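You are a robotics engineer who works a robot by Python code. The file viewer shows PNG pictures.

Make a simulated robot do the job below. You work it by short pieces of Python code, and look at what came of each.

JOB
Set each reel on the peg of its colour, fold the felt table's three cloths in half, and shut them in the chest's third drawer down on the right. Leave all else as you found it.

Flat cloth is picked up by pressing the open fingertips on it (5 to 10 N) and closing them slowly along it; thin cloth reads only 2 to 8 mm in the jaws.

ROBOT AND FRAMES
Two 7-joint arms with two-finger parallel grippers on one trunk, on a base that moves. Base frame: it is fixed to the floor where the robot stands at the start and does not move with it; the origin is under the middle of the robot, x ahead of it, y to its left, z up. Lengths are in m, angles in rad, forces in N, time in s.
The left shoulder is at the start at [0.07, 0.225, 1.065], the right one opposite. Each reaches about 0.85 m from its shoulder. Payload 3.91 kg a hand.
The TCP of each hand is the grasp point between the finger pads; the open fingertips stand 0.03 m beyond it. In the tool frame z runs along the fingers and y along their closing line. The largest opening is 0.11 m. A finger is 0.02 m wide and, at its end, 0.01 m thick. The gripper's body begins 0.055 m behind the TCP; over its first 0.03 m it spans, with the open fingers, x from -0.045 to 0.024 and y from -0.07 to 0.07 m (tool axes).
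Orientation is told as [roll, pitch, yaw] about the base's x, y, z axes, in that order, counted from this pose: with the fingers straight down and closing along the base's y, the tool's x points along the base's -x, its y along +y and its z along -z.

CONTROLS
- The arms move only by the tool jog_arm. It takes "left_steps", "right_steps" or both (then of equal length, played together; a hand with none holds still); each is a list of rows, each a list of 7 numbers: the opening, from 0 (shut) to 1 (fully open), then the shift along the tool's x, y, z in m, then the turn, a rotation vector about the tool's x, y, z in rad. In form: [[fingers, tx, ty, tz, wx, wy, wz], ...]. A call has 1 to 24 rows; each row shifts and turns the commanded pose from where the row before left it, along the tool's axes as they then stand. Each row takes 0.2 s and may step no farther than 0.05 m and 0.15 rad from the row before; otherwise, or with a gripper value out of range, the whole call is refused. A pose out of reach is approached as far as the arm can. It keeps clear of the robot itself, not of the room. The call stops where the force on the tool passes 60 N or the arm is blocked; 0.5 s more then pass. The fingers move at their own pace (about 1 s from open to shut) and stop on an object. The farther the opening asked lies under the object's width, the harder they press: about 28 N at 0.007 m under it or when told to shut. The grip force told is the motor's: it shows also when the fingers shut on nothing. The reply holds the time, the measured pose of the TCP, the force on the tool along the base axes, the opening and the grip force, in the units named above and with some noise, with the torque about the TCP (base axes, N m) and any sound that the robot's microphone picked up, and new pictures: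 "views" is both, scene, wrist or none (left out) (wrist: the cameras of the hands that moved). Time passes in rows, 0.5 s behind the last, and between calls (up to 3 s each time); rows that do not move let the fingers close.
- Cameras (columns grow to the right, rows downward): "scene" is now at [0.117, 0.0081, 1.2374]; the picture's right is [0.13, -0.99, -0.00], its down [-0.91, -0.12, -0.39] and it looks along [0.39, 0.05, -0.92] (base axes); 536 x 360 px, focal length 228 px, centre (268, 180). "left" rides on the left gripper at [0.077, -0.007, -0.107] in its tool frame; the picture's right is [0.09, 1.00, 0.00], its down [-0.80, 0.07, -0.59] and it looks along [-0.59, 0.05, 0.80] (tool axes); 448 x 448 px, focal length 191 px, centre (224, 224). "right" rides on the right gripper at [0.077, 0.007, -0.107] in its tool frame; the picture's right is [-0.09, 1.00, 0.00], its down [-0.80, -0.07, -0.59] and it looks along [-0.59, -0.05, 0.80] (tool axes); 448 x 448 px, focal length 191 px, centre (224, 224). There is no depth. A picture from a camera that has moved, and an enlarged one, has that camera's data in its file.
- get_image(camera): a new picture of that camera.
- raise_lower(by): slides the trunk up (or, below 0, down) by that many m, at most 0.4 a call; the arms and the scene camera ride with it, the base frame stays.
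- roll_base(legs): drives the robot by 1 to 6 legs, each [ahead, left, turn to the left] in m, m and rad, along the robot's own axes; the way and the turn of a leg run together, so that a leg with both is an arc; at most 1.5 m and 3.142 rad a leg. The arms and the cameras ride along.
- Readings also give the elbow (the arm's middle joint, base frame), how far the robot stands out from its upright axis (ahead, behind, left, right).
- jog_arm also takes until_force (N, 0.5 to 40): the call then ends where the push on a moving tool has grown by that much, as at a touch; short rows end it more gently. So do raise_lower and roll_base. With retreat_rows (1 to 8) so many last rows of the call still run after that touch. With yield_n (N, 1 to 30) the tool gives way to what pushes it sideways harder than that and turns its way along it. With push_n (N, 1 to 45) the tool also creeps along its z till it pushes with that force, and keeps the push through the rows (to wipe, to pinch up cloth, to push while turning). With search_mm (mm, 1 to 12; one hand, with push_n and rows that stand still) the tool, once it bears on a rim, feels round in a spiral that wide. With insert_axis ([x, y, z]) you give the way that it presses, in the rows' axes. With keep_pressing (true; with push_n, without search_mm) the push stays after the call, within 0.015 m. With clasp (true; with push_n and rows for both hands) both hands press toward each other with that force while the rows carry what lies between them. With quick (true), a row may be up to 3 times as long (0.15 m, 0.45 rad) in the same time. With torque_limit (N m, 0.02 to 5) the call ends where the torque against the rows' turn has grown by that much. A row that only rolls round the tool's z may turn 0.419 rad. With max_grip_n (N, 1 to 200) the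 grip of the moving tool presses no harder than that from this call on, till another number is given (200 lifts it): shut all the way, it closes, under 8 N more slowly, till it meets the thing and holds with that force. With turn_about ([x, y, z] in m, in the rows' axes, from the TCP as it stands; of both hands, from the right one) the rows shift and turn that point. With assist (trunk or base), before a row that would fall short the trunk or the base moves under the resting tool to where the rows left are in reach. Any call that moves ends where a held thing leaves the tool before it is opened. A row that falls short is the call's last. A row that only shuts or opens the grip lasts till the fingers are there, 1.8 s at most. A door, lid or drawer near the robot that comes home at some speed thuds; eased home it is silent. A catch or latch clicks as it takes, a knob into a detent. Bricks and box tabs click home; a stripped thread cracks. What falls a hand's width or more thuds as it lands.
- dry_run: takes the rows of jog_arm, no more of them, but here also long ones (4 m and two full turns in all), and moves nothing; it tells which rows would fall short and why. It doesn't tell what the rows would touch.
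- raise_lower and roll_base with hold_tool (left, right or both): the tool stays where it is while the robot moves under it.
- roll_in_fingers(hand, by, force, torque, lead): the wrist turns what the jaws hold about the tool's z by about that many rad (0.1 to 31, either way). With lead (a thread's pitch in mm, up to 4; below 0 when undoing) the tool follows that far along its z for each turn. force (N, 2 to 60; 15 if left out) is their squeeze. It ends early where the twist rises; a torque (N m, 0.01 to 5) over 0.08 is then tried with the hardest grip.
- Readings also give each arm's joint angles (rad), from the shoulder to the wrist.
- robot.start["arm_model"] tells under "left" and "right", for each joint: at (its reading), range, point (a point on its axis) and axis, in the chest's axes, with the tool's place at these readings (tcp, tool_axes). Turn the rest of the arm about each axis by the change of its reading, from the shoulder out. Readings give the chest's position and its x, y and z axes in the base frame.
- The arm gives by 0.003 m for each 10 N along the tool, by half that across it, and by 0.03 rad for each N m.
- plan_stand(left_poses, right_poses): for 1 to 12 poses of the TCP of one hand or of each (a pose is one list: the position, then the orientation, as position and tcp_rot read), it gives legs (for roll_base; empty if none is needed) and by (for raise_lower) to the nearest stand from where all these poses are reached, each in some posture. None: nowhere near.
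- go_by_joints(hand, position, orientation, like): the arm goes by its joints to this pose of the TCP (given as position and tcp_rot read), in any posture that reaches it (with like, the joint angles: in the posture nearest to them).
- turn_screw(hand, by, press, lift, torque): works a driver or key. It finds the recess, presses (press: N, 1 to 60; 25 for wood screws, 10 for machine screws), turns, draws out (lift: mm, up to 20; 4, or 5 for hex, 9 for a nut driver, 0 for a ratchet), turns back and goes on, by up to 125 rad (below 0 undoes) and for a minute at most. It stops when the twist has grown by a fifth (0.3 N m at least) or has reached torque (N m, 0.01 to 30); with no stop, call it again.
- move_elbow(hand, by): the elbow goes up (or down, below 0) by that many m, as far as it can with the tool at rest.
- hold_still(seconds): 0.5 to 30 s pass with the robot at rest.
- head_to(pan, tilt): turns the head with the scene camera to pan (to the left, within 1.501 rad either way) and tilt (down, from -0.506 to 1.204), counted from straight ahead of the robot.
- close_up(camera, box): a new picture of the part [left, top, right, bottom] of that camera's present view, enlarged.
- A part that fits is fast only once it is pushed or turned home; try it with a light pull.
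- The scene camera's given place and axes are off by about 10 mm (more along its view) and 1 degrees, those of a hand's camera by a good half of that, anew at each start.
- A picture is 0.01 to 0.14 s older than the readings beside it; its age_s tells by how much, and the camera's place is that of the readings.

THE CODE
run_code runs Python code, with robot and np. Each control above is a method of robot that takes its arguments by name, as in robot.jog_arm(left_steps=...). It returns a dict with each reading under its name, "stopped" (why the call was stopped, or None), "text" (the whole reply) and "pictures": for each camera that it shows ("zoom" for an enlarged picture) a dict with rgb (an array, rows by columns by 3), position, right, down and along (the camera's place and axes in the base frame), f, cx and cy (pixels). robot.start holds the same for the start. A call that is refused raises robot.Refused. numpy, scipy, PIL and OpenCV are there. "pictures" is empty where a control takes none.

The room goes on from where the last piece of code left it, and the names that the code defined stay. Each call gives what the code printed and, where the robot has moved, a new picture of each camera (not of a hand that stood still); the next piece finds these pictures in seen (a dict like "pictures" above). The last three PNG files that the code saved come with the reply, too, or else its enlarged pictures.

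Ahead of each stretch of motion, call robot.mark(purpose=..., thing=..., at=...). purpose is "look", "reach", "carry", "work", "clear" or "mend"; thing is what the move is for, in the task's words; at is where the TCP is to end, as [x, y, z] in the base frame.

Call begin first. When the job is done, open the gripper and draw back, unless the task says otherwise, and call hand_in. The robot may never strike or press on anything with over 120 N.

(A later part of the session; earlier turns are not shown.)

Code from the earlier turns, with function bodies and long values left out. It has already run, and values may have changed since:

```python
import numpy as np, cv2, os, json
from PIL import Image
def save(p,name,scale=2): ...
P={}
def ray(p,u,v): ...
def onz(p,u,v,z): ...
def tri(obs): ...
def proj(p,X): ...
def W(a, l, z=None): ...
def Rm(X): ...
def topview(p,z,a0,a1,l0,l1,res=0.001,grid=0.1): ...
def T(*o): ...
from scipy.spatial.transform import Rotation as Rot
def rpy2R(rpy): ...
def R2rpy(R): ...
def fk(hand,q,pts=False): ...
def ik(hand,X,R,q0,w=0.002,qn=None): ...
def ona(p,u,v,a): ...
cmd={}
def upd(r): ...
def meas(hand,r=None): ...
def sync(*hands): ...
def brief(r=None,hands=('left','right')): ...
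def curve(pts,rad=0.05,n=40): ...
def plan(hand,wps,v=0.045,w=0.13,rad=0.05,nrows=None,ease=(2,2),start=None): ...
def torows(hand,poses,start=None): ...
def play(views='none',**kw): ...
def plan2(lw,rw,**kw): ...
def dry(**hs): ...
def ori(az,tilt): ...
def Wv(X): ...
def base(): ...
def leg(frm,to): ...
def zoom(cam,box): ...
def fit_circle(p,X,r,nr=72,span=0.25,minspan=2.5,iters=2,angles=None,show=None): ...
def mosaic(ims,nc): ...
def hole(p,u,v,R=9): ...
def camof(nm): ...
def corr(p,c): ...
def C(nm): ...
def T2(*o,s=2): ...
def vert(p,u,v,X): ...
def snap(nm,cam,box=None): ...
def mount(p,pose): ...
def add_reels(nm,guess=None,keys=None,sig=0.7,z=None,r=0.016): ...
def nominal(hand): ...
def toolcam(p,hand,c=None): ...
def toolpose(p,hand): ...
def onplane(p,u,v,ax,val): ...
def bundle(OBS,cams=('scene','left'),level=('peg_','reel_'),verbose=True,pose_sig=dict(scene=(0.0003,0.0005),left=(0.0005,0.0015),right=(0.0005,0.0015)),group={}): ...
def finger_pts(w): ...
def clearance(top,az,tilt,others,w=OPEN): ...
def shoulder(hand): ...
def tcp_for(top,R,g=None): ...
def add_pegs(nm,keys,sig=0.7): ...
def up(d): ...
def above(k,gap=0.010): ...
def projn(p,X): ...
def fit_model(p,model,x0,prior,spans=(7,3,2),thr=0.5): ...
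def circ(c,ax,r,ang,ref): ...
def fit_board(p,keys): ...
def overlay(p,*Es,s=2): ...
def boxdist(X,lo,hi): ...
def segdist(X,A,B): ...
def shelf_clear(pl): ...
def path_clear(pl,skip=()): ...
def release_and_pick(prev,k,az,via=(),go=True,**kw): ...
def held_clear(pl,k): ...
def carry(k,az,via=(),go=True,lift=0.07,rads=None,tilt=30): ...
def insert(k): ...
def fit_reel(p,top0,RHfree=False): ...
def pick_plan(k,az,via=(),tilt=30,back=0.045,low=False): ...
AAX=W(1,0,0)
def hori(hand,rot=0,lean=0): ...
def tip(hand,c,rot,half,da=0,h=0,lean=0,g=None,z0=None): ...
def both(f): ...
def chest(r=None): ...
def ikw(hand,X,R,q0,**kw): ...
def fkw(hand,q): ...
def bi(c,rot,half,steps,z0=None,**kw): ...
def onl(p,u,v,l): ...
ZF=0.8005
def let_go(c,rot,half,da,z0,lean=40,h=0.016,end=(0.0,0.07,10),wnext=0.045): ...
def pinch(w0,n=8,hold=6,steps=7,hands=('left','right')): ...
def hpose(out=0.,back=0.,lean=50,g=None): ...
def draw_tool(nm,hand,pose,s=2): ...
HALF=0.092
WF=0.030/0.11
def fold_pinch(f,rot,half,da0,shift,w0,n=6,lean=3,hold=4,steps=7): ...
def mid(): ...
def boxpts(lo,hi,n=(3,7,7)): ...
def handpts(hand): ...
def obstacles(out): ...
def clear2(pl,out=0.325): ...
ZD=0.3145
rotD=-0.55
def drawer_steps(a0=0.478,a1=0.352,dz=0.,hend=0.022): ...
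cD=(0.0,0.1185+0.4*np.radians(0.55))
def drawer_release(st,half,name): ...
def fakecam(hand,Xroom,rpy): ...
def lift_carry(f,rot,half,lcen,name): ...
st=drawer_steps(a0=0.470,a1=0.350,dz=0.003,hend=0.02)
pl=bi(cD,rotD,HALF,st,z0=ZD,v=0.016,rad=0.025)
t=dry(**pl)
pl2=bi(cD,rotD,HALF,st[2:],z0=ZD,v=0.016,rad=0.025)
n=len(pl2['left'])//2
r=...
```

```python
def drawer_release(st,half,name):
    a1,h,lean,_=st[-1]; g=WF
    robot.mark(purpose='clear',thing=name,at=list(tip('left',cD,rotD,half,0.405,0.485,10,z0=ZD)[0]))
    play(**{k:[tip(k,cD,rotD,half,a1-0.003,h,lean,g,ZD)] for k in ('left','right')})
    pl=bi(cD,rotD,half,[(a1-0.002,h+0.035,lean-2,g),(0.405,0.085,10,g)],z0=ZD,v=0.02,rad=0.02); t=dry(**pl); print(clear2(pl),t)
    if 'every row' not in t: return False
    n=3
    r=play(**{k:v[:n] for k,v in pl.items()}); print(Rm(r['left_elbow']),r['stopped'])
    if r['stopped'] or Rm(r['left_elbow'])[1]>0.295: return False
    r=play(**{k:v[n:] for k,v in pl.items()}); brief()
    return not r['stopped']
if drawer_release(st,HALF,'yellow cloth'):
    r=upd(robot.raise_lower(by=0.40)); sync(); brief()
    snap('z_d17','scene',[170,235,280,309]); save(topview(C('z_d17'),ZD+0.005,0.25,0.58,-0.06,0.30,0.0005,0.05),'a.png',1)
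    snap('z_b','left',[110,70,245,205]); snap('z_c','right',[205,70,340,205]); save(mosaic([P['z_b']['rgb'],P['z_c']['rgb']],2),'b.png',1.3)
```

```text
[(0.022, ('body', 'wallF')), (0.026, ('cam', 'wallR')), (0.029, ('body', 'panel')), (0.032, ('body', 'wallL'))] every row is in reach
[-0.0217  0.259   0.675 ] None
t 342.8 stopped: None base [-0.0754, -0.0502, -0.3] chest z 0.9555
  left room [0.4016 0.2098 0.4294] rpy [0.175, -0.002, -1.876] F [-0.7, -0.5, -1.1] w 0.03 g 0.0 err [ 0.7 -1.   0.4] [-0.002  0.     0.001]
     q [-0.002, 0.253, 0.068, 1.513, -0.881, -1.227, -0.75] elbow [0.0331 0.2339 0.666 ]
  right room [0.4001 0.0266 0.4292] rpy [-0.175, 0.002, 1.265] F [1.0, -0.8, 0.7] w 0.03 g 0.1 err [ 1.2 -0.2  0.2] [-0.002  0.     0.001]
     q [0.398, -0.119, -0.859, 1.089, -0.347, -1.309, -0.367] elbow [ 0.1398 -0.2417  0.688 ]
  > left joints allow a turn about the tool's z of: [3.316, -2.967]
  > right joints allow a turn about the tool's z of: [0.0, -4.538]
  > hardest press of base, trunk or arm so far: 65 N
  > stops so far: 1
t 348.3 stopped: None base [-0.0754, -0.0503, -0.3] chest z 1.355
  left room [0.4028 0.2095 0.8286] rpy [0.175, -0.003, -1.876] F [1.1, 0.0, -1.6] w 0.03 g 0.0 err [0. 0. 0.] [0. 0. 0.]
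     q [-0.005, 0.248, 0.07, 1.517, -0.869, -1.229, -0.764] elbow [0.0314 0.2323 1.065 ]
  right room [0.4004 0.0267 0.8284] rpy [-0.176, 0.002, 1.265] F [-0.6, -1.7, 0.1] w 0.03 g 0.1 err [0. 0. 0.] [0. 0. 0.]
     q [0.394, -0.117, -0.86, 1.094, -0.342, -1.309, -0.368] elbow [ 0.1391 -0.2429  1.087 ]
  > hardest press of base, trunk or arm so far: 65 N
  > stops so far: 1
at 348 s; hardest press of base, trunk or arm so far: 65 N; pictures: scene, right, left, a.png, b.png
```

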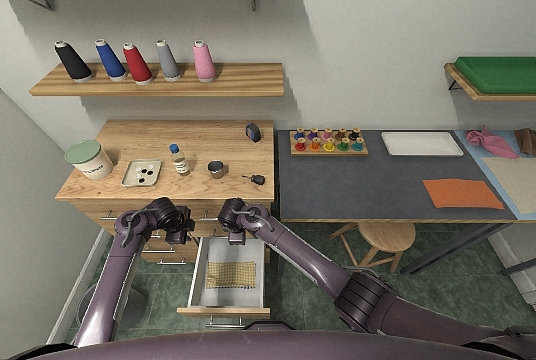

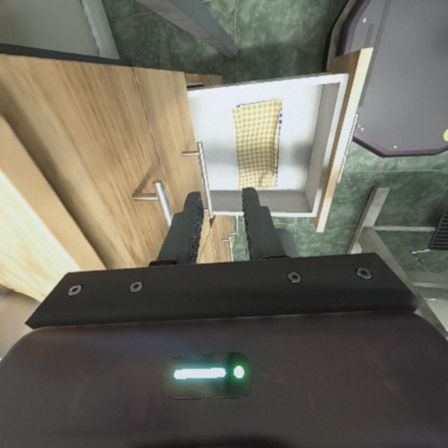

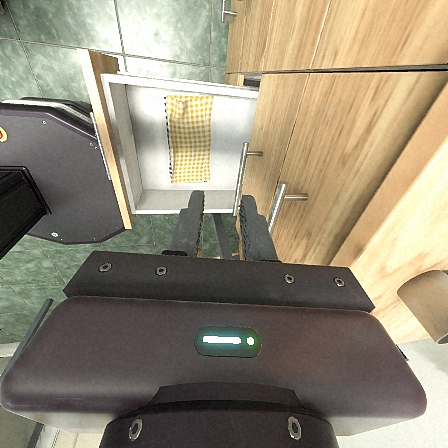

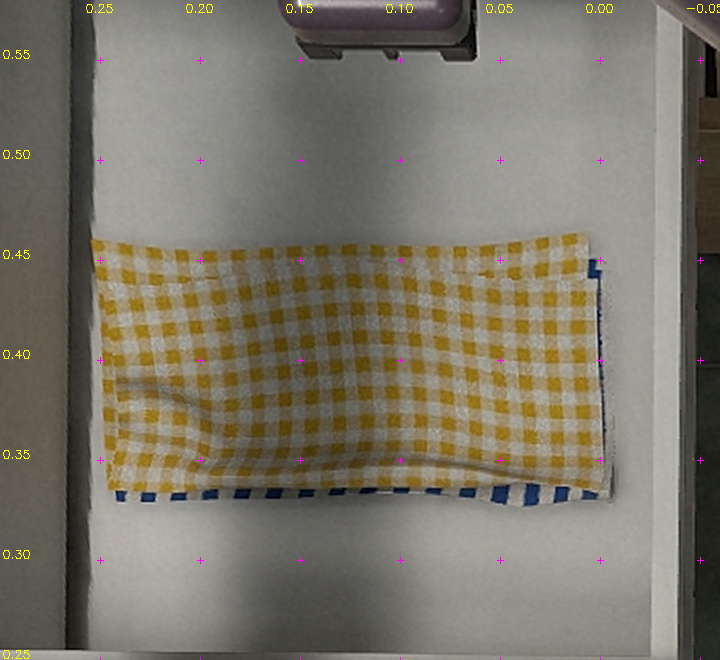

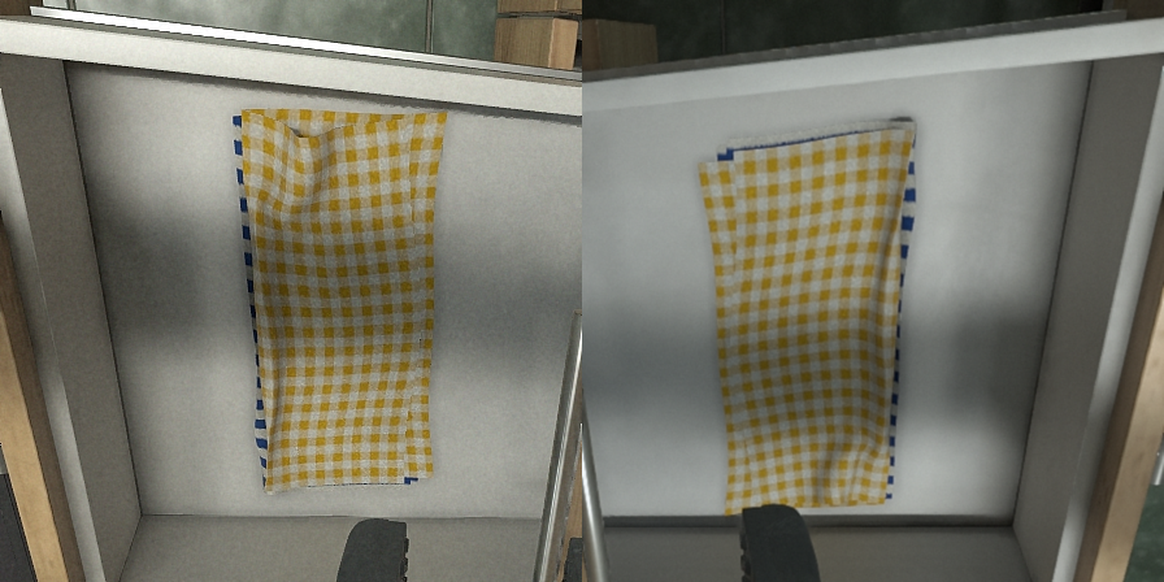

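```python
def tip2(hand,da,h,lean,inw,half,g=0.):
    X,R,_=tip(hand,cD,rotD,half,da,h,lean,z0=ZD); pt=X+0.03*R[:,2]
    R=Rot.from_rotvec(np.radians(inw)*(1 if hand=='left' else -1)*AAX).as_matrix()@R
    return (pt-0.03*R[:,2],R,g)
X,R,_=tip2('left',0.41,0.006,8,7,0.098); print(Rm(X+0.03*R[:,2]),Rm(X-0.19*R[:,2]))
for inw in (0,5,7):
    for half in (0.092,0.10):
        print(inw,half,clear2({h:[tip2(h,a,0.005,8,inw,half) for a in (0.41,0.435)] for h in ('left','right')}))
```

```text
[0.4109 0.2164 0.3205] [0.3803 0.1901 0.5368]
0 0.092 [(0.011, ('cam', 'wallR')), (0.017, ('cam', 'wallL')), (0.029, ('neck', 'wallL')), (0.029, ('neck', 'wallR'))]
0 0.1 [(0.016, ('cam', 'wallR')), (0.022, ('cam', 'wallL')), (0.024, ('neck', 'wallL')), (0.025, ('body', 'wallL'))]
5 0.092 [(0.01, ('cam', 'wallR')), (0.017, ('cam', 'wallL')), (0.04, ('body', 'wallL')), (0.04, ('neck', 'wallL'))]
5 0.1 [(0.014, ('cam', 'wallR')), (0.021, ('cam', 'wallL')), (0.032, ('body', 'wallL')), (0.033, ('body', 'wallR'))]
7 0.092 [(0.011, ('cam', 'wallR')), (0.017, ('cam', 'wallL')), (0.042, ('body', 'wallL')), (0.043, ('body', 'wallR'))]
7 0.1 [(0.014, ('cam', 'wallR')), (0.021, ('cam', 'wallL')), (0.034, ('body', 'wallL')), (0.035, ('body', 'wallR'))]
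at 348 s; hardest press of base, trunk or arm so far: 65 N; pictures: none, as the robot has not moved
```

```python
robot.mark(purpose='mend',thing='yellow cloth',at=list(tip('left',cD,rotD,0.098,0.43,0.005,5,z0=ZD)[0]))
r=upd(robot.raise_lower(by=-0.40)); sync(); print(r['stopped'],Rm(r['left_elbow']))
pl=bi(cD,rotD,0.098,[(0.410,0.04,5,0.),(0.410,0.010,5,0.)],z0=ZD,v=0.02,rad=0.02,ease=(2,3)); t=dry(**pl); print(clear2(pl),t)
if 'every row' in t and not r['stopped']:
    r=play(**pl); brief()
    snap('z_a','scene',[145,180,275,290]); save(P['z_a'],'a.png',1.5)
```

```text
None [0.0317 0.2314 0.665 ]
[(0.02, ('cam', 'wallR')), (0.027, ('body', 'wallL')), (0.027, ('body', 'wallR')), (0.027, ('cam', 'wallL'))] right hand would fall short: row 5, 6, 7 (row 5: the arm would meet the robot's body; short by 0.006 m and 0.0 rad; the last pose is in reach with the trunk moved by -0.05 m; with assist the robot looks for a place from which the rows are in reach)
at 354 s; hardest press of base, trunk or arm so far: 65 N; pictures: scene, right, left
```

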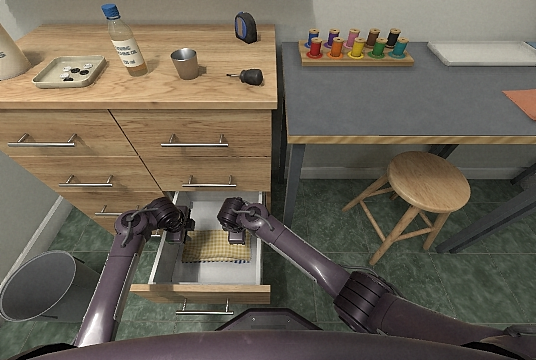

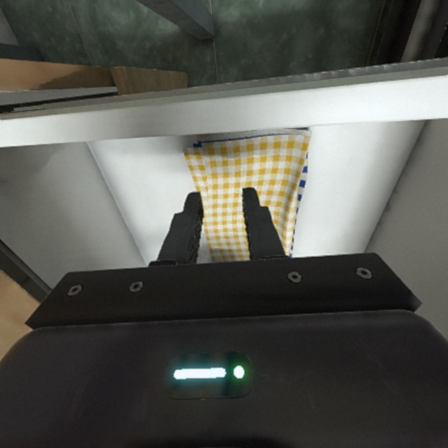

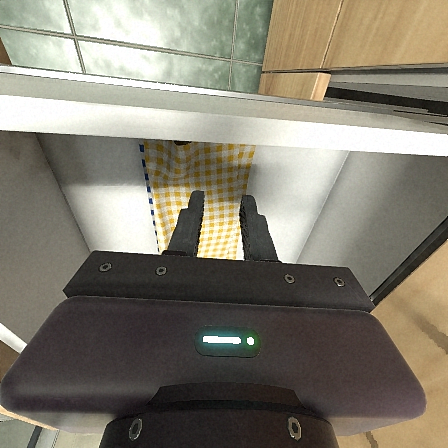

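```python
r=upd(robot.raise_lower(by=-0.05)); sync(); print(r['stopped'],Rm(r['left_elbow']))
pl=bi(cD,rotD,0.098,[(0.410,0.02,7,0.),(0.410,0.010,7,0.)],z0=ZD,v=0.01,rad=0.01,ease=(1,2))
chk={h:pl[h]+[tip(h,cD,rotD,0.098,0.435,-0.002,7,0.,ZD)] for h in pl}; t=dry(**chk); print(clear2(chk),t)
if 'every row' in t and not r['stopped']:
    r=play(**pl); brief()
    snap('z_a','scene',[145,190,275,300]); save(P['z_a'],'a.png',1.5)
```

```text
None [0.0317 0.2314 0.614 ]
[(0.009, ('cam', 'wallR')), (0.016, ('cam', 'wallL')), (0.02, ('neck', 'wallL')), (0.02, ('neck', 'wallR'))] every row is in reach
t 356.6 stopped: None base [-0.0754, -0.0502, -0.3] chest z 0.905
  left room [0.4074 0.217  0.3538] rpy [0.124, 0.002, -1.874] F [-0.3, -0.5, -0.9] w 0.0 g 20.0 err [ 0.3  0.5 -0.5] [ 0.001 -0.002  0.003]
     q [0.059, 0.269, 0.028, 1.379, -0.827, -1.204, -0.796] elbow [0.0496 0.2379 0.618 ]
  right room [0.4059 0.0204 0.354 ] rpy [-0.126, -0.002, 1.265] F [0.2, -2.0, 1.4] w 0.0 g 21.3 err [ 0.5 -0.2 -0.3] [ 0.001 -0.004  0.001]
     q [0.471, -0.141, -0.85, 0.923, -0.497, -1.215, -0.243] elbow [ 0.1586 -0.2349  0.649 ]
  > left joints allow a turn about the tool's z of: [3.84, -2.967]
  > right joints allow a turn about the tool's z of: [0.0, -4.363]
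  > hardest press of base, trunk or arm so far: 65 N
  > stops so far: 1
at 357 s; hardest press of base, trunk or arm so far: 65 N; pictures: scene, right, left, a.png
```

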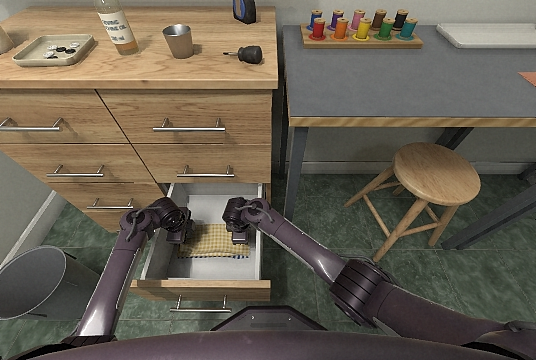

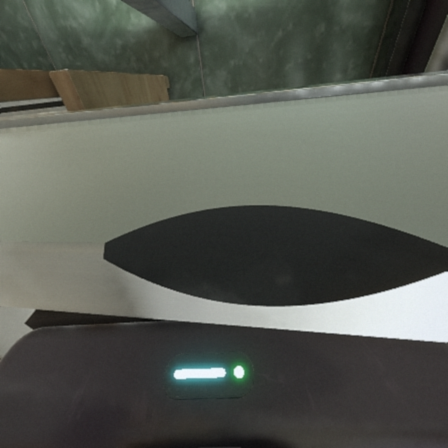

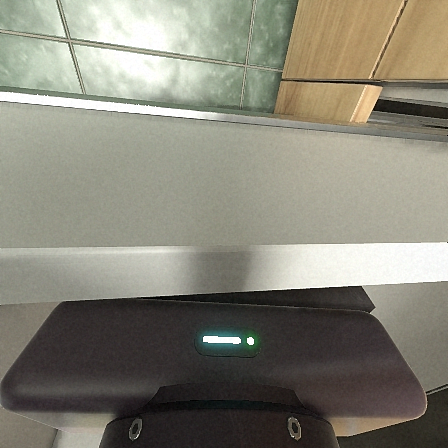

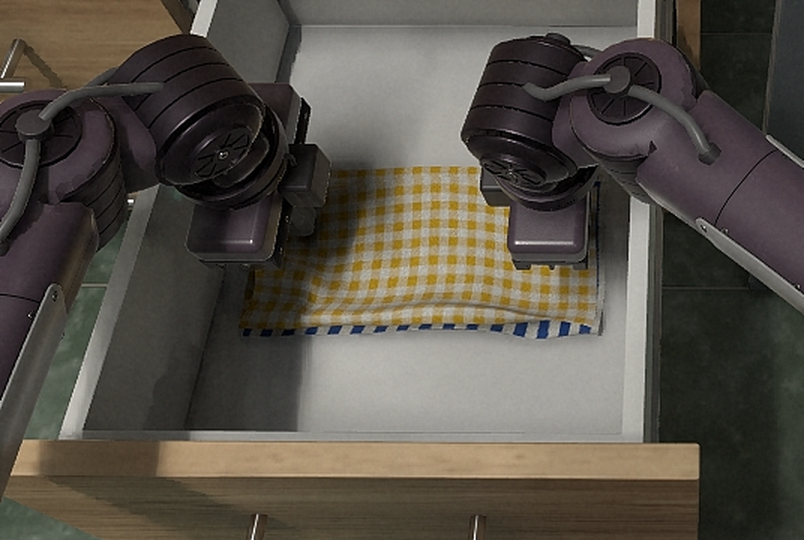

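```python
pl={h:[tip(h,cD,rotD,0.098,0.410,0.010,7,0.,ZD)]*5+[tip(h,cD,rotD,0.098,0.410+s,0.010,7,0.,ZD) for s in np.linspace(0,0.018,6)[1:]] for h in ('left','right')}
r=play(push_n=4,**pl); brief(); sync()
snap('z_a','scene',[145,190,275,300]); save(P['z_a'],'a.png',1.5)
if not r['stopped']:
    pl=plan2(*[[(cmd[h][0]+up(0.03),cmd[h][1],0.),tip(h,cD,rotD,HALF,0.41,0.095,10,WF,ZD)] for h in ('left','right')],v=0.022,rad=0.02); t=dry(**pl); print(clear2(pl),t)
    if 'every row' in t: r=play(**pl); sync(); brief()
    snap('z_a2','scene',[145,190,275,300]); save(P['z_a2'],'c.png',1.5)
    snap('z_b','left',[114,90,314,290]); snap('z_c','right',[144,90,344,290]); save(mosaic([P['z_b']['rgb'],P['z_c']['rgb']],2),'b.png',1.3)
```

```text
t 359.1 stopped: None base [-0.0754, -0.0502, -0.3] chest z 0.905
  left room [0.4264 0.2169 0.3475] rpy [0.122, 0.003, -1.874] F [0.1, 1.3, 1.8] w 0.0 g 20.4 err [ 1.3  0.2 -6.8] [ 0.003 -0.001  0.003]
     q [0.129, 0.279, -0.014, 1.286, -0.787, -1.176, -0.817] elbow [0.0699 0.2399 0.622 ]
  right room [0.4241 0.02   0.3492] rpy [-0.124, -0.002, 1.265] F [0.5, -0.2, -0.2] w 0.0 g 21.5 err [ 0.6 -0.5 -5.1] [ 0.001 -0.002  0.001]
     q [0.529, -0.178, -0.838, 0.808, -0.48, -1.164, -0.278] elbow [ 0.1722 -0.2245  0.659 ]
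  > left joints allow a turn about the tool's z of: [3.84, -2.967]
  > right joints allow a turn about the tool's z of: [0.0, -4.014]
  > hardest press of base, trunk or arm so far: 65 N
  > stops so far: 1
[(0.02, ('cam', 'wallR')), (0.025, ('cam', 'wallL')), (0.026, ('body', 'wallR')), (0.027, ('body', 'wallL'))] every row is in reach
t 361.1 stopped: None base [-0.0754, -0.0502, -0.3] chest z 0.905
  left room [0.4056 0.2104 0.4381] rpy [0.171, -0.002, -1.878] F [0.8, -0.9, 1.2] w 0.0305 g 0.1 err [0. 0. 0.] [0. 0. 0.]
     q [0.063, 0.04, 0.321, 1.63, -1.155, -1.489, -0.742] elbow [0.0509 0.1756 0.607 ]
  right room [0.4046 0.0262 0.4388] rpy [-0.168, -0.002, 1.265] F [1.0, -2.4, -0.2] w 0.0298 g 0.0 err [0. 0. 0.] [0. 0. 0.]
     q [0.401, -0.136, -0.74, 1.229, -0.621, -1.471, -0.194] elbow [ 0.1418 -0.2379  0.639 ]
  > left joints allow a turn about the tool's z of: [3.142, -5.236]
  > right joints allow a turn about the tool's z of: [0.0, -4.712]
  > hardest press of base, trunk or arm so far: 65 N
  > stops so far: 1
at 361 s; hardest press of base, trunk or arm so far: 65 N; pictures: scene, right, left, a.png, c.png, b.png
```

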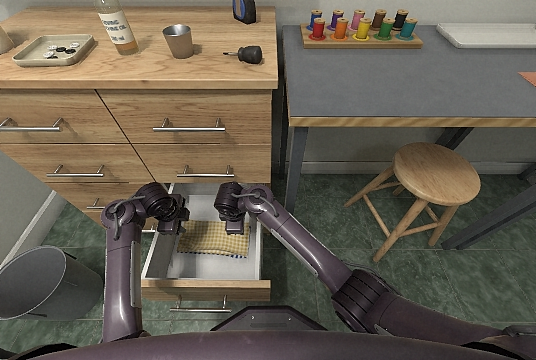

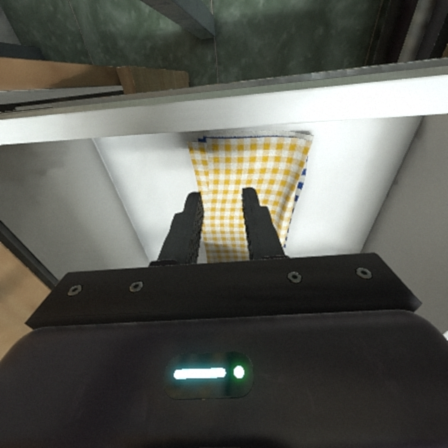

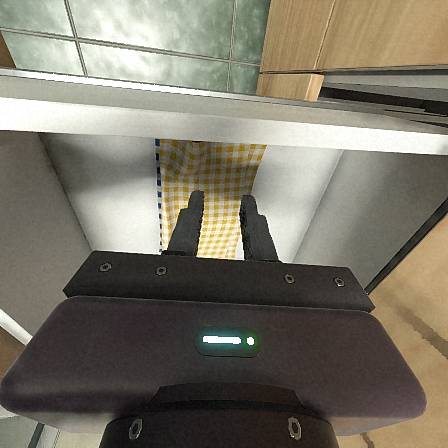

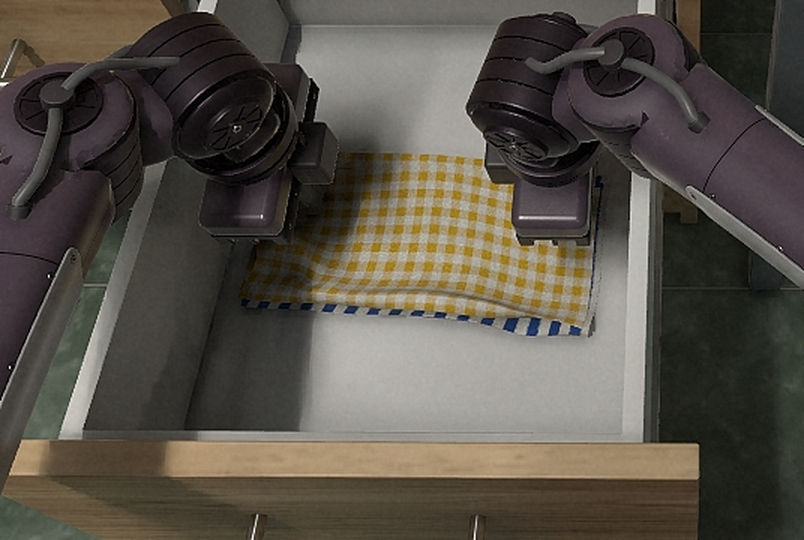

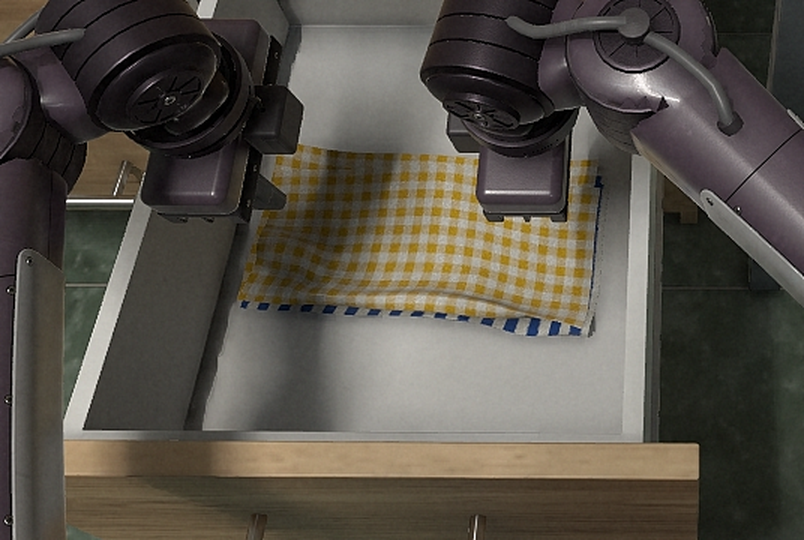

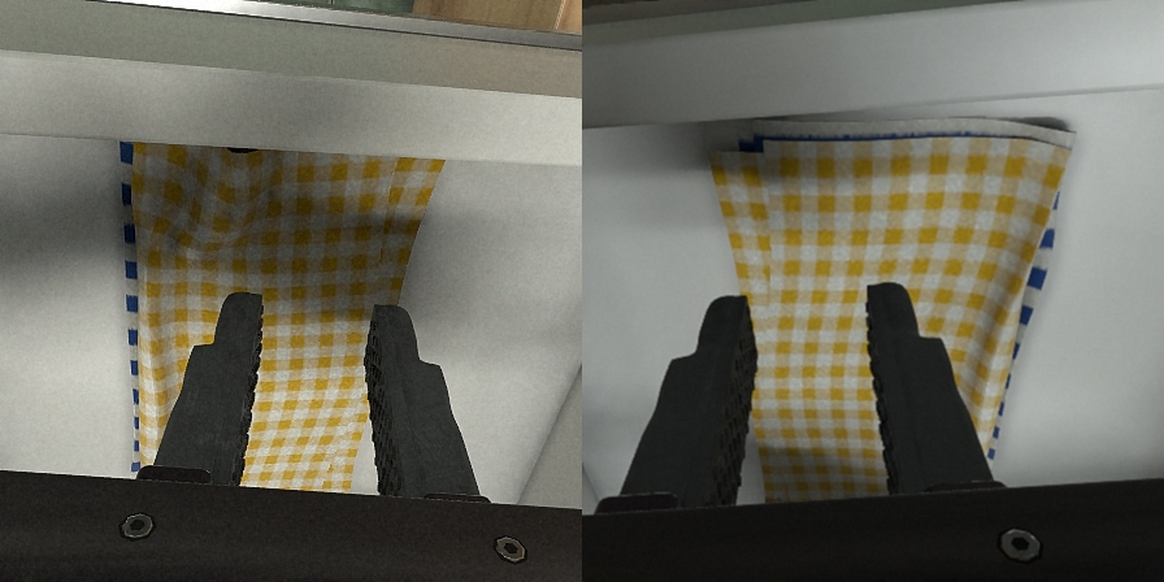

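```python
fO=(0.5025,-0.821); rotO=-1.7
robot.mark(purpose='reach',thing='orange cloth',at=list(tip('left',fO,rotO,HALF,0.006,0.02,3,z0=ZF)[0]))
r=upd(robot.raise_lower(by=0.40)); sync(); print(r['stopped'],mid())
snap('z_d18','scene',[170,235,280,309]); save(topview(C('z_d18'),ZD+0.005,0.25,0.58,-0.06,0.30,0.0005,0.05),'c.png',1)
pl=bi((0.415,0.03),rotD,HALF,[(0,0.05,12,WF)],z0=ZF,v=0.03); t=dry(**pl); print(t)
if 'every row' in t:
    r=play(**pl); brief()
    lg=leg(base(),(-0.04,-0.91,0)); r=upd(robot.roll_base(legs=[lg])); sync(); print(base(),r['stopped'],mid())
    robot.mark(purpose='look',thing='sewing table that the elbow touched',at=list(cmd['left'][0]))
    r=upd(robot.head_to(pan=1.4,tilt=0.5)); P['s19']=r['pictures']['scene']; save(P['s19'],'a.png',2)
    u,v=proj(C('s19'),W(-0.08,0.40,0.68)); print(u,v)
    snap('z_sew2','scene',[u-75,v-55,u+45,v+25]); save(P['z_sew2'],'b.png',2)
```

```text
None [0.4102 0.1187 0.808 ]
every row is in reach
t 368.4 stopped: None base [-0.0754, -0.0502, -0.3] chest z 1.3055
  left room [0.4089 0.1217 0.8801] rpy [0.216, 0.005, -1.878] F [1.0, -0.8, 0.3] w 0.0305 g 0.1 err [-0.8 -0.2  0.3] [ 0.003 -0.008 -0.001]
     q [0.035, -0.061, 0.131, 1.782, -1.08, -1.614, -0.642] elbow [0.0434 0.1419 1.007 ]
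  right room [ 0.4066 -0.0621  0.8807] rpy [-0.213, 0.0, 1.267] F [0.8, -1.1, 0.6] w 0.0298 g 0.0 err [-1.2  0.2  0.9] [-0.001 -0.003  0.003]
     q [0.227, -0.044, -0.49, 1.569, -0.831, -1.616, -0.243] elbow [ 0.0973 -0.2704  1.018 ]
  > left joints allow a turn about the tool's z of: [2.618, -5.585]
  > right joints allow a turn about the tool's z of: [5.061, -3.316]
  > hardest press of base, trunk or arm so far: 65 N
  > stops so far: 1
[-0.0333 -0.9125  0.6134] None [ 0.4362 -0.8119  0.8512]
219.2009083793256 209.50631433864865
at 375 s; hardest press of base, trunk or arm so far: 65 N; pictures: scene, right, left, c.png, a.png, b.png
```

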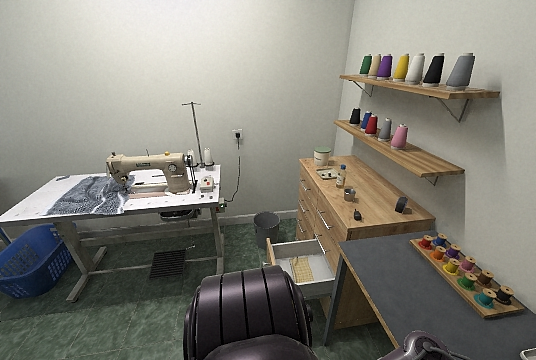

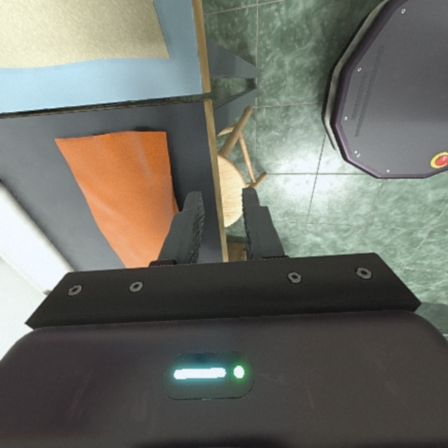

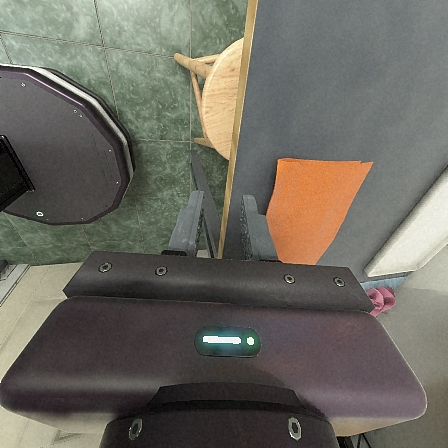

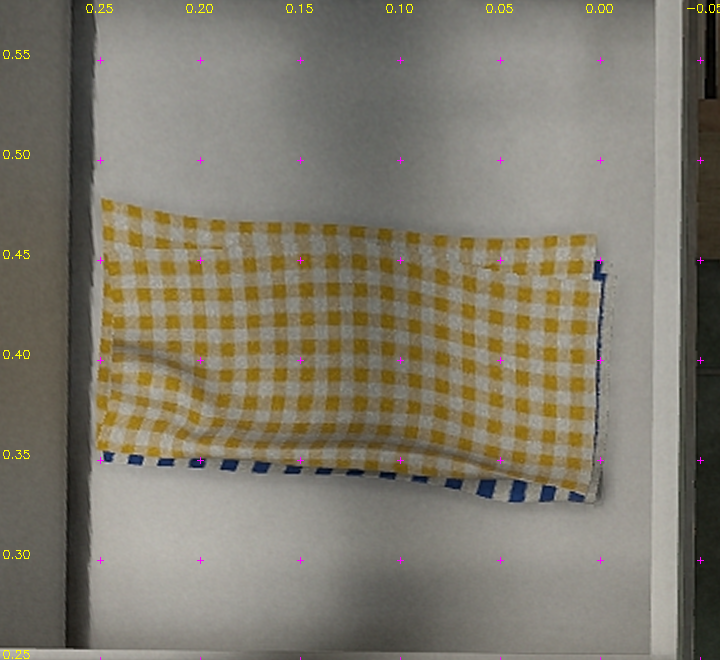

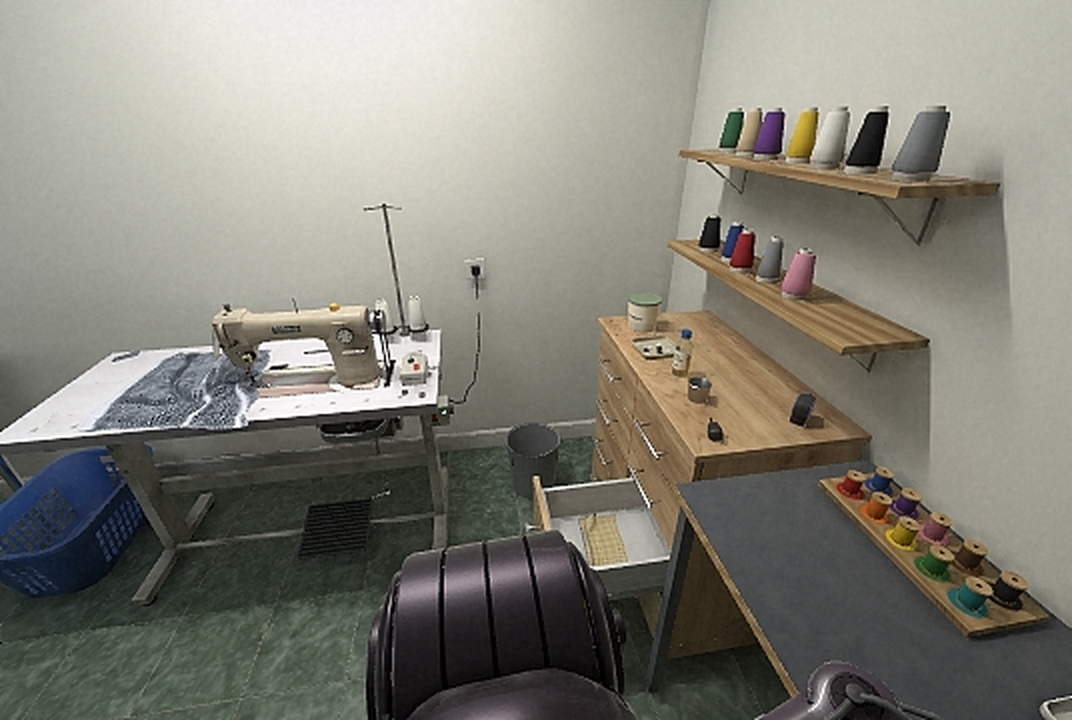

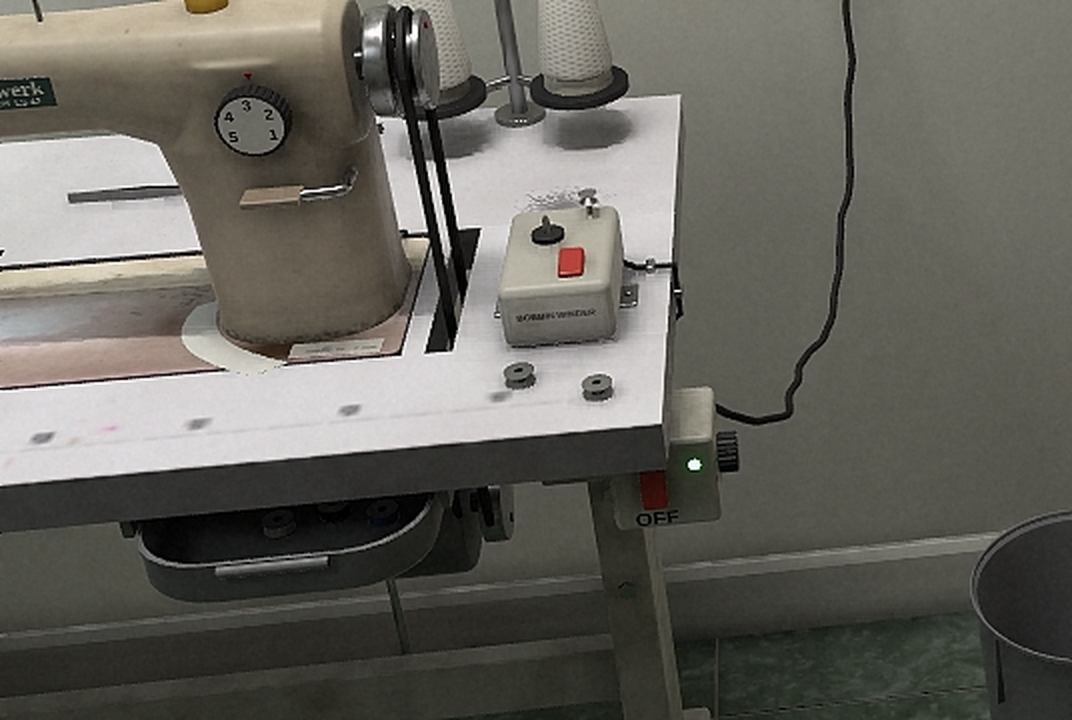

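```python
c1,e=T2(('z_sew2',680,95),('z_sew',652,69)); print('far corner',c1,e)
print('bobbins',T2(('z_sew2',519,371),('z_sew',420,650)),T2(('z_sew2',597,382),('z_sew',549,677)))
print('winder button',T2(('z_sew2',571,260),('z_sew',485,447)))
zt=c1[2]; p=C('z_sew2')
cn=Rm(onz(p,662/2,424/2,zt)); print('near corner',cn,'underside',onl(p,668/2,472/2,cn[1]))
for l in (0.42,0.45,0.48,0.51):
    print(l,'LED',onl(p,694/2,464/2,l),'rocker',onl(p,653/2,490/2,l),'box top-right',onl(p,714/2,436/2,l),'bottom right',onl(p,719/2,520/2,l),'knob end',onl(p,739/2,451/2,l+0.025))
snap('z_sw','scene',[u-30,v-25,u+30,v+15]); save(P['z_sw'],'a.png',2)
```

```text
far corner [-0.0729  0.9131  0.7572] [0.0002 0.0002]
bobbins (array([-0.1758,  0.4438,  0.7667]), array([0.0001, 0.0001])) (array([-0.1208,  0.4174,  0.768 ]), array([0.0001, 0.0001]))
winder button (array([-0.1372,  0.5079,  0.8163]), array([0.0004, 0.0004]))
near corner [-0.0765  0.3731  0.7572] underside [-0.0768  0.3731  0.7174]
0.42 LED [-0.0625  0.42    0.6898] rocker [-0.0935  0.42    0.6709] box top-right [-0.0461  0.42    0.712 ] bottom right [-0.0498  0.42    0.6385] knob end [-0.0313  0.445   0.6801]
0.45 LED [-0.0649  0.45    0.6693] rocker [-0.0967  0.45    0.6499] box top-right [-0.0481  0.45    0.6921] bottom right [-0.0519  0.45    0.6167] knob end [-0.0329  0.475   0.6598]
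0.48 LED [-0.0673  0.48    0.6488] rocker [-0.0999  0.48    0.629 ] box top-right [-0.0502  0.48    0.6721] bottom right [-0.054  0.48   0.595] knob end [-0.0345  0.505   0.6395]
0.51 LED [-0.0697  0.51    0.6282] rocker [-0.103  0.51   0.608] box top-right [-0.0522  0.51    0.6521] bottom right [-0.0561  0.51    0.5732] knob end [-0.0361  0.535   0.6191]
at 375 s; hardest press of base, trunk or arm so far: 65 N; pictures: a.png
```

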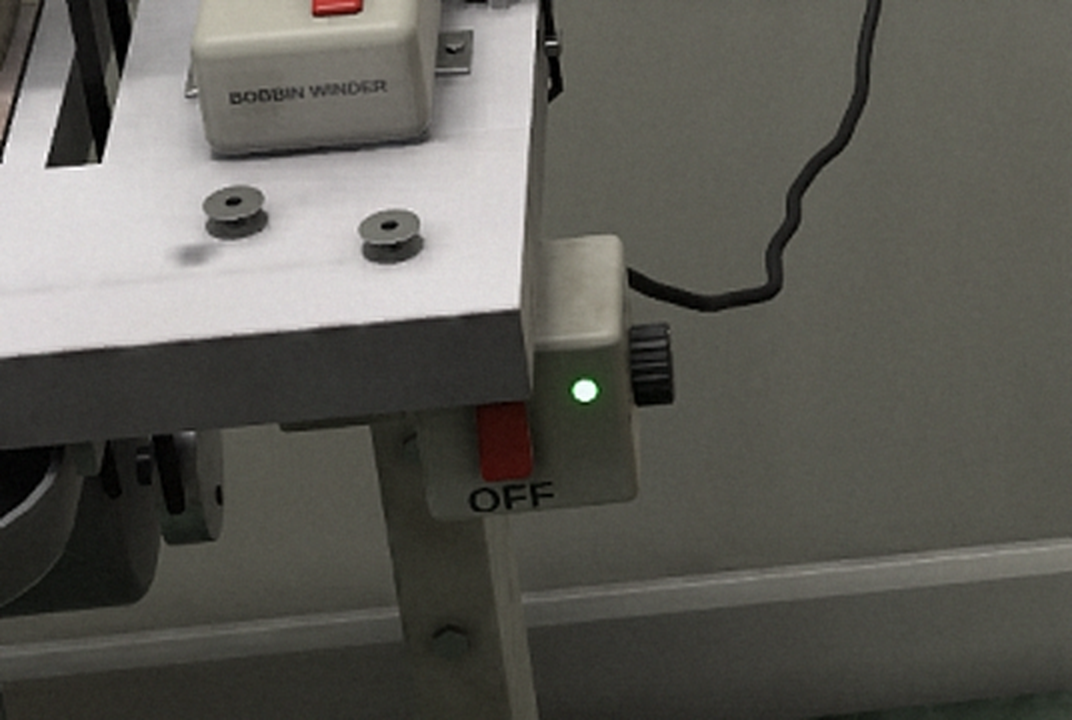

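```python
LED=W(-0.062,0.413,0.694); found=[]
for f in sorted(os.listdir('pics')):
    if not f.endswith('.json'): continue
    j=json.load(open('pics/'+f))
    if 'position' not in j: continue
    q={k:np.array(v) if isinstance(v,list) else v for k,v in j.items()}
    if (LED-q['position'])@q['along']<0.05: continue
    uv=proj(q,LED); im=Image.open('pics/'+f[:-5]+'.png')
    if -10<uv[0]<im.width+10 and -10<uv[1]<im.height+10: found.append((f[:-5],np.round(uv).astype(int).tolist()))
print(found)
ims=[]
for n,(u_,v_) in found:
    a=np.array(Image.open('pics/'+n+'.png').convert('RGB').crop((u_-30,v_-30,u_+30,v_+30)).resize((150,150),Image.LANCZOS)).copy()
    cv2.putText(a,n,(2,12),0,0.45,(255,255,0),1); ims.append(a)
save(mosaic(ims,9),'a.png',1)
```

```text
[('000_scene', [82, 278]), ('001_scene', [82, 278]), ('173_right', [380, 401]), ('178_right', [380, 401]), ('180_right', [380, 401]), ('186_right', [404, 417]), ('199_right', [376, 417]), ('205_zoom', [429, 431]), ('206_right', [407, 385]), ('209_zoom', [430, 432]), ('210_right', [408, 386]), ('214_right', [406, 384]), ('220_right', [437, 405]), ('234_right', [401, 405]), ('241_right', [445, 360]), ('244_right', [444, 360]), ('263_right', [454, 417]), ('293_right', [402, 403]), ('300_right', [416, 368]), ('307_right', [423, 371]), ('309_right', [421, 369]), ('317_right', [412, 382]), ('342_scene', [209, 263]), ('343_scene', [209, 263]), ('344_zoom', [362, 367]), ('357_right', [363, 398]), ('362_right', [387, 390]), ('369_right', [392, 395]), ('376_right', [382, 398]), ('423_scene', [222, 206]), ('424_zoom', [346, 233]), ('425_right', [351, 419]), ('425_scene', [222, 206]), ('426_zoom', [289, 197])]
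at 375 s; hardest press of base, trunk or arm so far: 65 N; pictures: a.png
```

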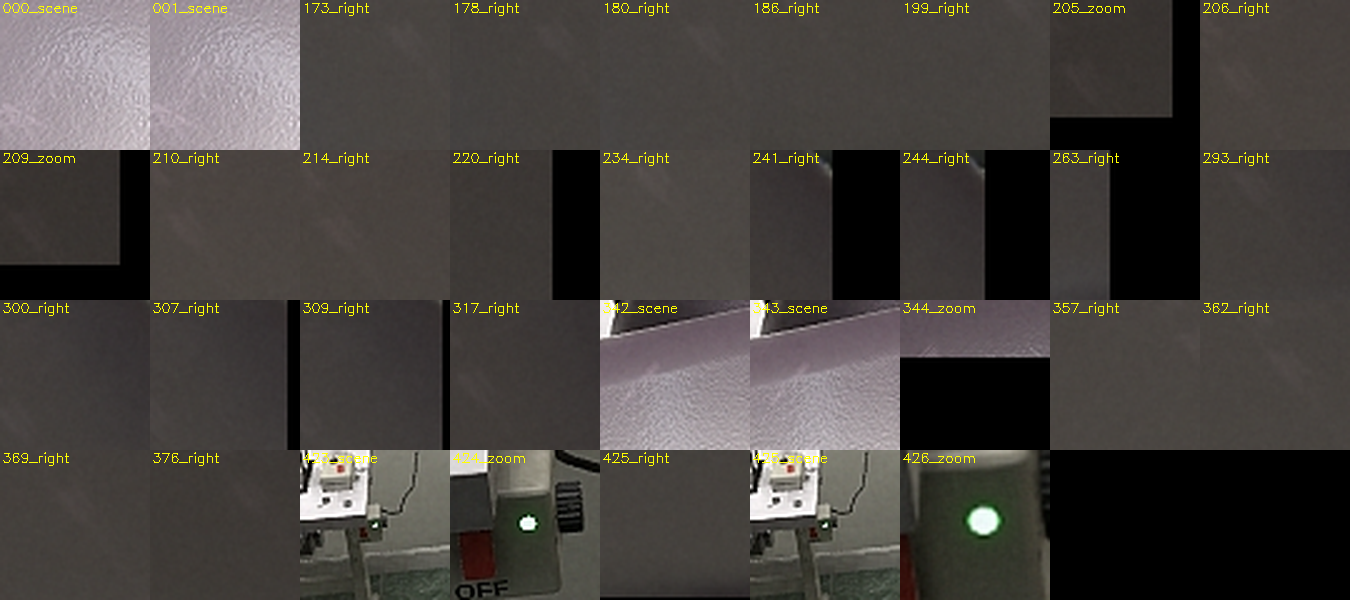

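```python
robot.mark(purpose='reach',thing='orange cloth',at=list(tip('left',fO,rotO,HALF,0.006,0.02,3,z0=ZF)[0]))
r=upd(robot.head_to(pan=0.0,tilt=0.92))
pl=bi(fO,rotO,HALF,[(-0.005,0.045,4,WF),(0.006,0.02,3,WF)],z0=ZF,rad=0.03,v=0.035,ease=(2,3))
chk={h:pl[h]+[tip(h,fO,rotO,HALF,0.02,-0.003,3,0.,ZF)] for h in pl}; t=dry(**chk); print(len(pl['left']),t)
if 'every row' in t:
    r=play(**pl); brief()
    snap('z_b','left',[144,110,304,270]); snap('z_c','right',[144,110,304,270])
    save(mosaic([P['z_b']['rgb'],P['z_c']['rgb']],2),'b.png',1.3)
```

```text
6 every row is in reach
t 379.5 stopped: None base [-0.2986, -0.863, -0.286] chest z 1.3056
  left room [ 0.5096 -0.7285  0.8496] rpy [0.054, -0.003, -1.897] F [1.4, 1.4, 0.5] w 0.0305 g 0.1 err [ 0.1  0.6 -0.9] [-0.003 -0.001  0.   ]
     q [0.375, -0.014, 0.068, 1.276, -0.958, -1.607, -0.709] elbow [ 0.1624 -0.6886  1.034 ]
  right room [ 0.5045 -0.9132  0.8505] rpy [-0.052, 0.002, 1.248] F [0.5, -1.2, 1.3] w 0.0298 g 0.1 err [ 0.3 -0.2  0. ] [-0.002  0.001  0.004]
     q [0.578, -0.122, -0.37, 0.997, -1.061, -1.478, -0.096] elbow [ 0.2149 -1.0929  1.067 ]
  > left joints allow a turn about the tool's z of: [2.793, -5.236]
  > right joints allow a turn about the tool's z of: [1.396, -4.538]
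  > hardest press of base, trunk or arm so far: 65 N
  > stops so far: 1
at 380 s; hardest press of base, trunk or arm so far: 65 N; pictures: scene, right, left, b.png
```

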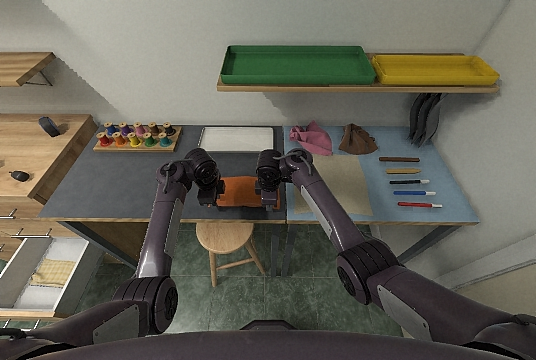

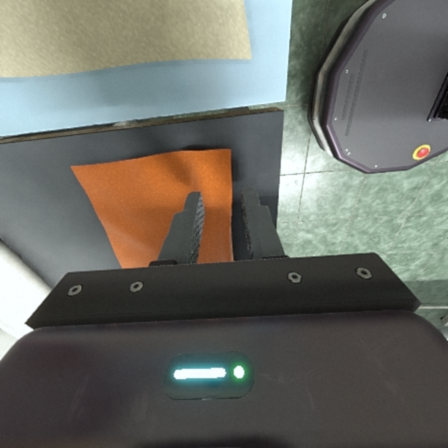

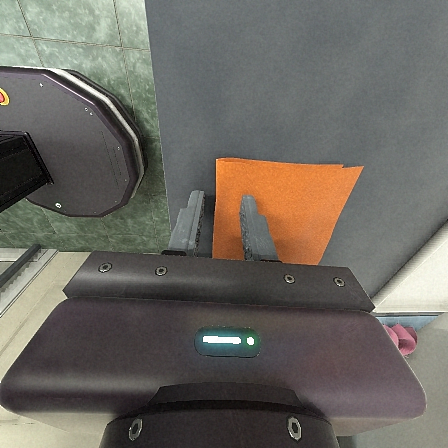

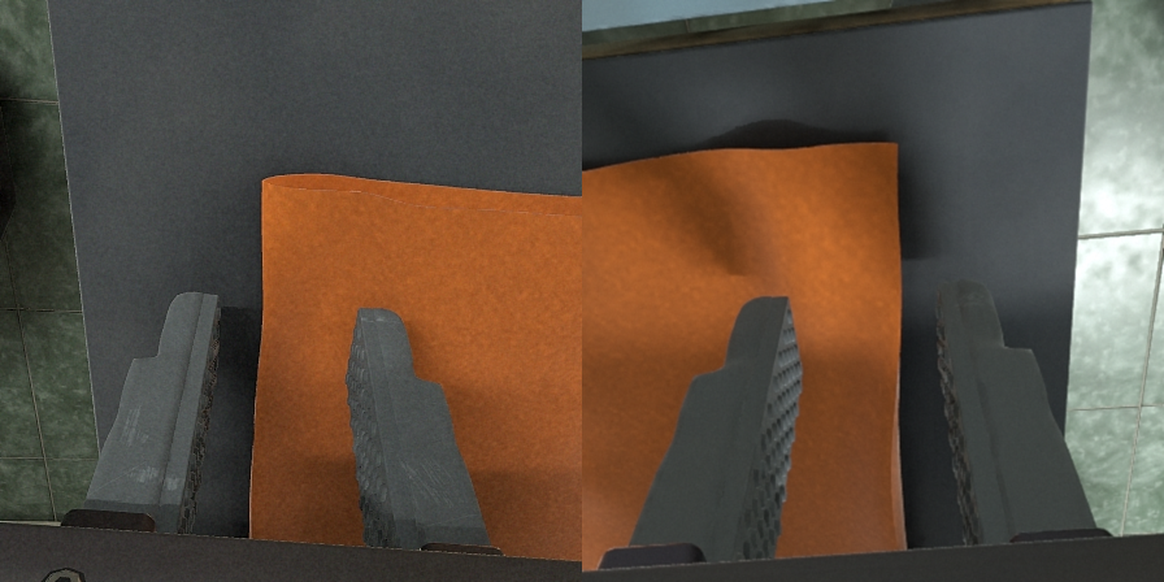

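```python
robot.mark(purpose='work',thing='orange cloth',at=list(tip('left',fO,rotO,HALF,0.015,0,3,z0=ZF)[0]))
fold_pinch(fO,rotO,HALF,0.0065,0.008,WF)
snap('z_b','left',[134,110,374,270]); snap('z_c','right',[54,110,294,270])
save(mosaic([P['z_b']['rgb'],P['z_c']['rgb']],2),'b.png',1.4)
snap('z_a','scene',[180,150,300,230]); save(P['z_a'],'a.png',1.5)
```

```text
t 383.1 stopped: None base [-0.2987, -0.8629, -0.286] chest z 1.3057
  left room [ 0.5168 -0.729   0.8313] rpy [0.051, -0.003, -1.897] F [-4.3, 1.9, 6.9] w 0.0022 g 27.7 err [-1.1  0.8 -3.2] [-0.002  0.002  0.   ]
     q [0.415, 0.04, -0.012, 1.171, -0.906, -1.511, -0.707] elbow [ 0.1736 -0.6737  1.04  ]
  right room [ 0.5119 -0.9122  0.8313] rpy [-0.056, 0.0, 1.246] F [-1.7, -0.1, 6.1] w 0.0034 g 5.8 err [-0.5  1.3 -3.2] [-0.001 -0.003  0.002]
     q [0.628, -0.094, -0.464, 0.894, -0.96, -1.363, -0.143] elbow [ 0.2271 -1.0986  1.0759]
  > left joints allow a turn about the tool's z of: [4.014, -4.189]
  > right joints allow a turn about the tool's z of: [1.571, -4.363]
  > hardest press of base, trunk or arm so far: 65 N
  > stops so far: 1
t 384.1 stopped: None base [-0.2985, -0.863, -0.286] chest z 1.3055
  left room [ 0.5186 -0.7287  0.8329] rpy [0.051, -0.005, -1.897] F [0.4, -0.4, -1.6] w 0.0022 g 28.1 err [0. 0. 0.] [0. 0. 0.]
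     q [0.41, 0.033, -0.002, 1.185, -0.913, -1.522, -0.705] elbow [ 0.1722 -0.6762  1.039 ]
  right room [ 0.5133 -0.9128  0.8329] rpy [-0.054, 0.002, 1.246] F [0.9, -1.3, 0.0] w 0.0024 g 3.1 err [0. 0. 0.] [0. 0. 0.]
     q [0.621, -0.096, -0.45, 0.911, -0.976, -1.379, -0.134] elbow [ 0.2259 -1.0979  1.074 ]
  > left joints allow a turn about the tool's z of: [3.316, -4.363]
  > right joints allow a turn about the tool's z of: [1.571, -4.363]
  > hardest press of base, trunk or arm so far: 65 N
  > stops so far: 1
at 384 s; hardest press of base, trunk or arm so far: 65 N; pictures: scene, right, left, b.png, a.png
```

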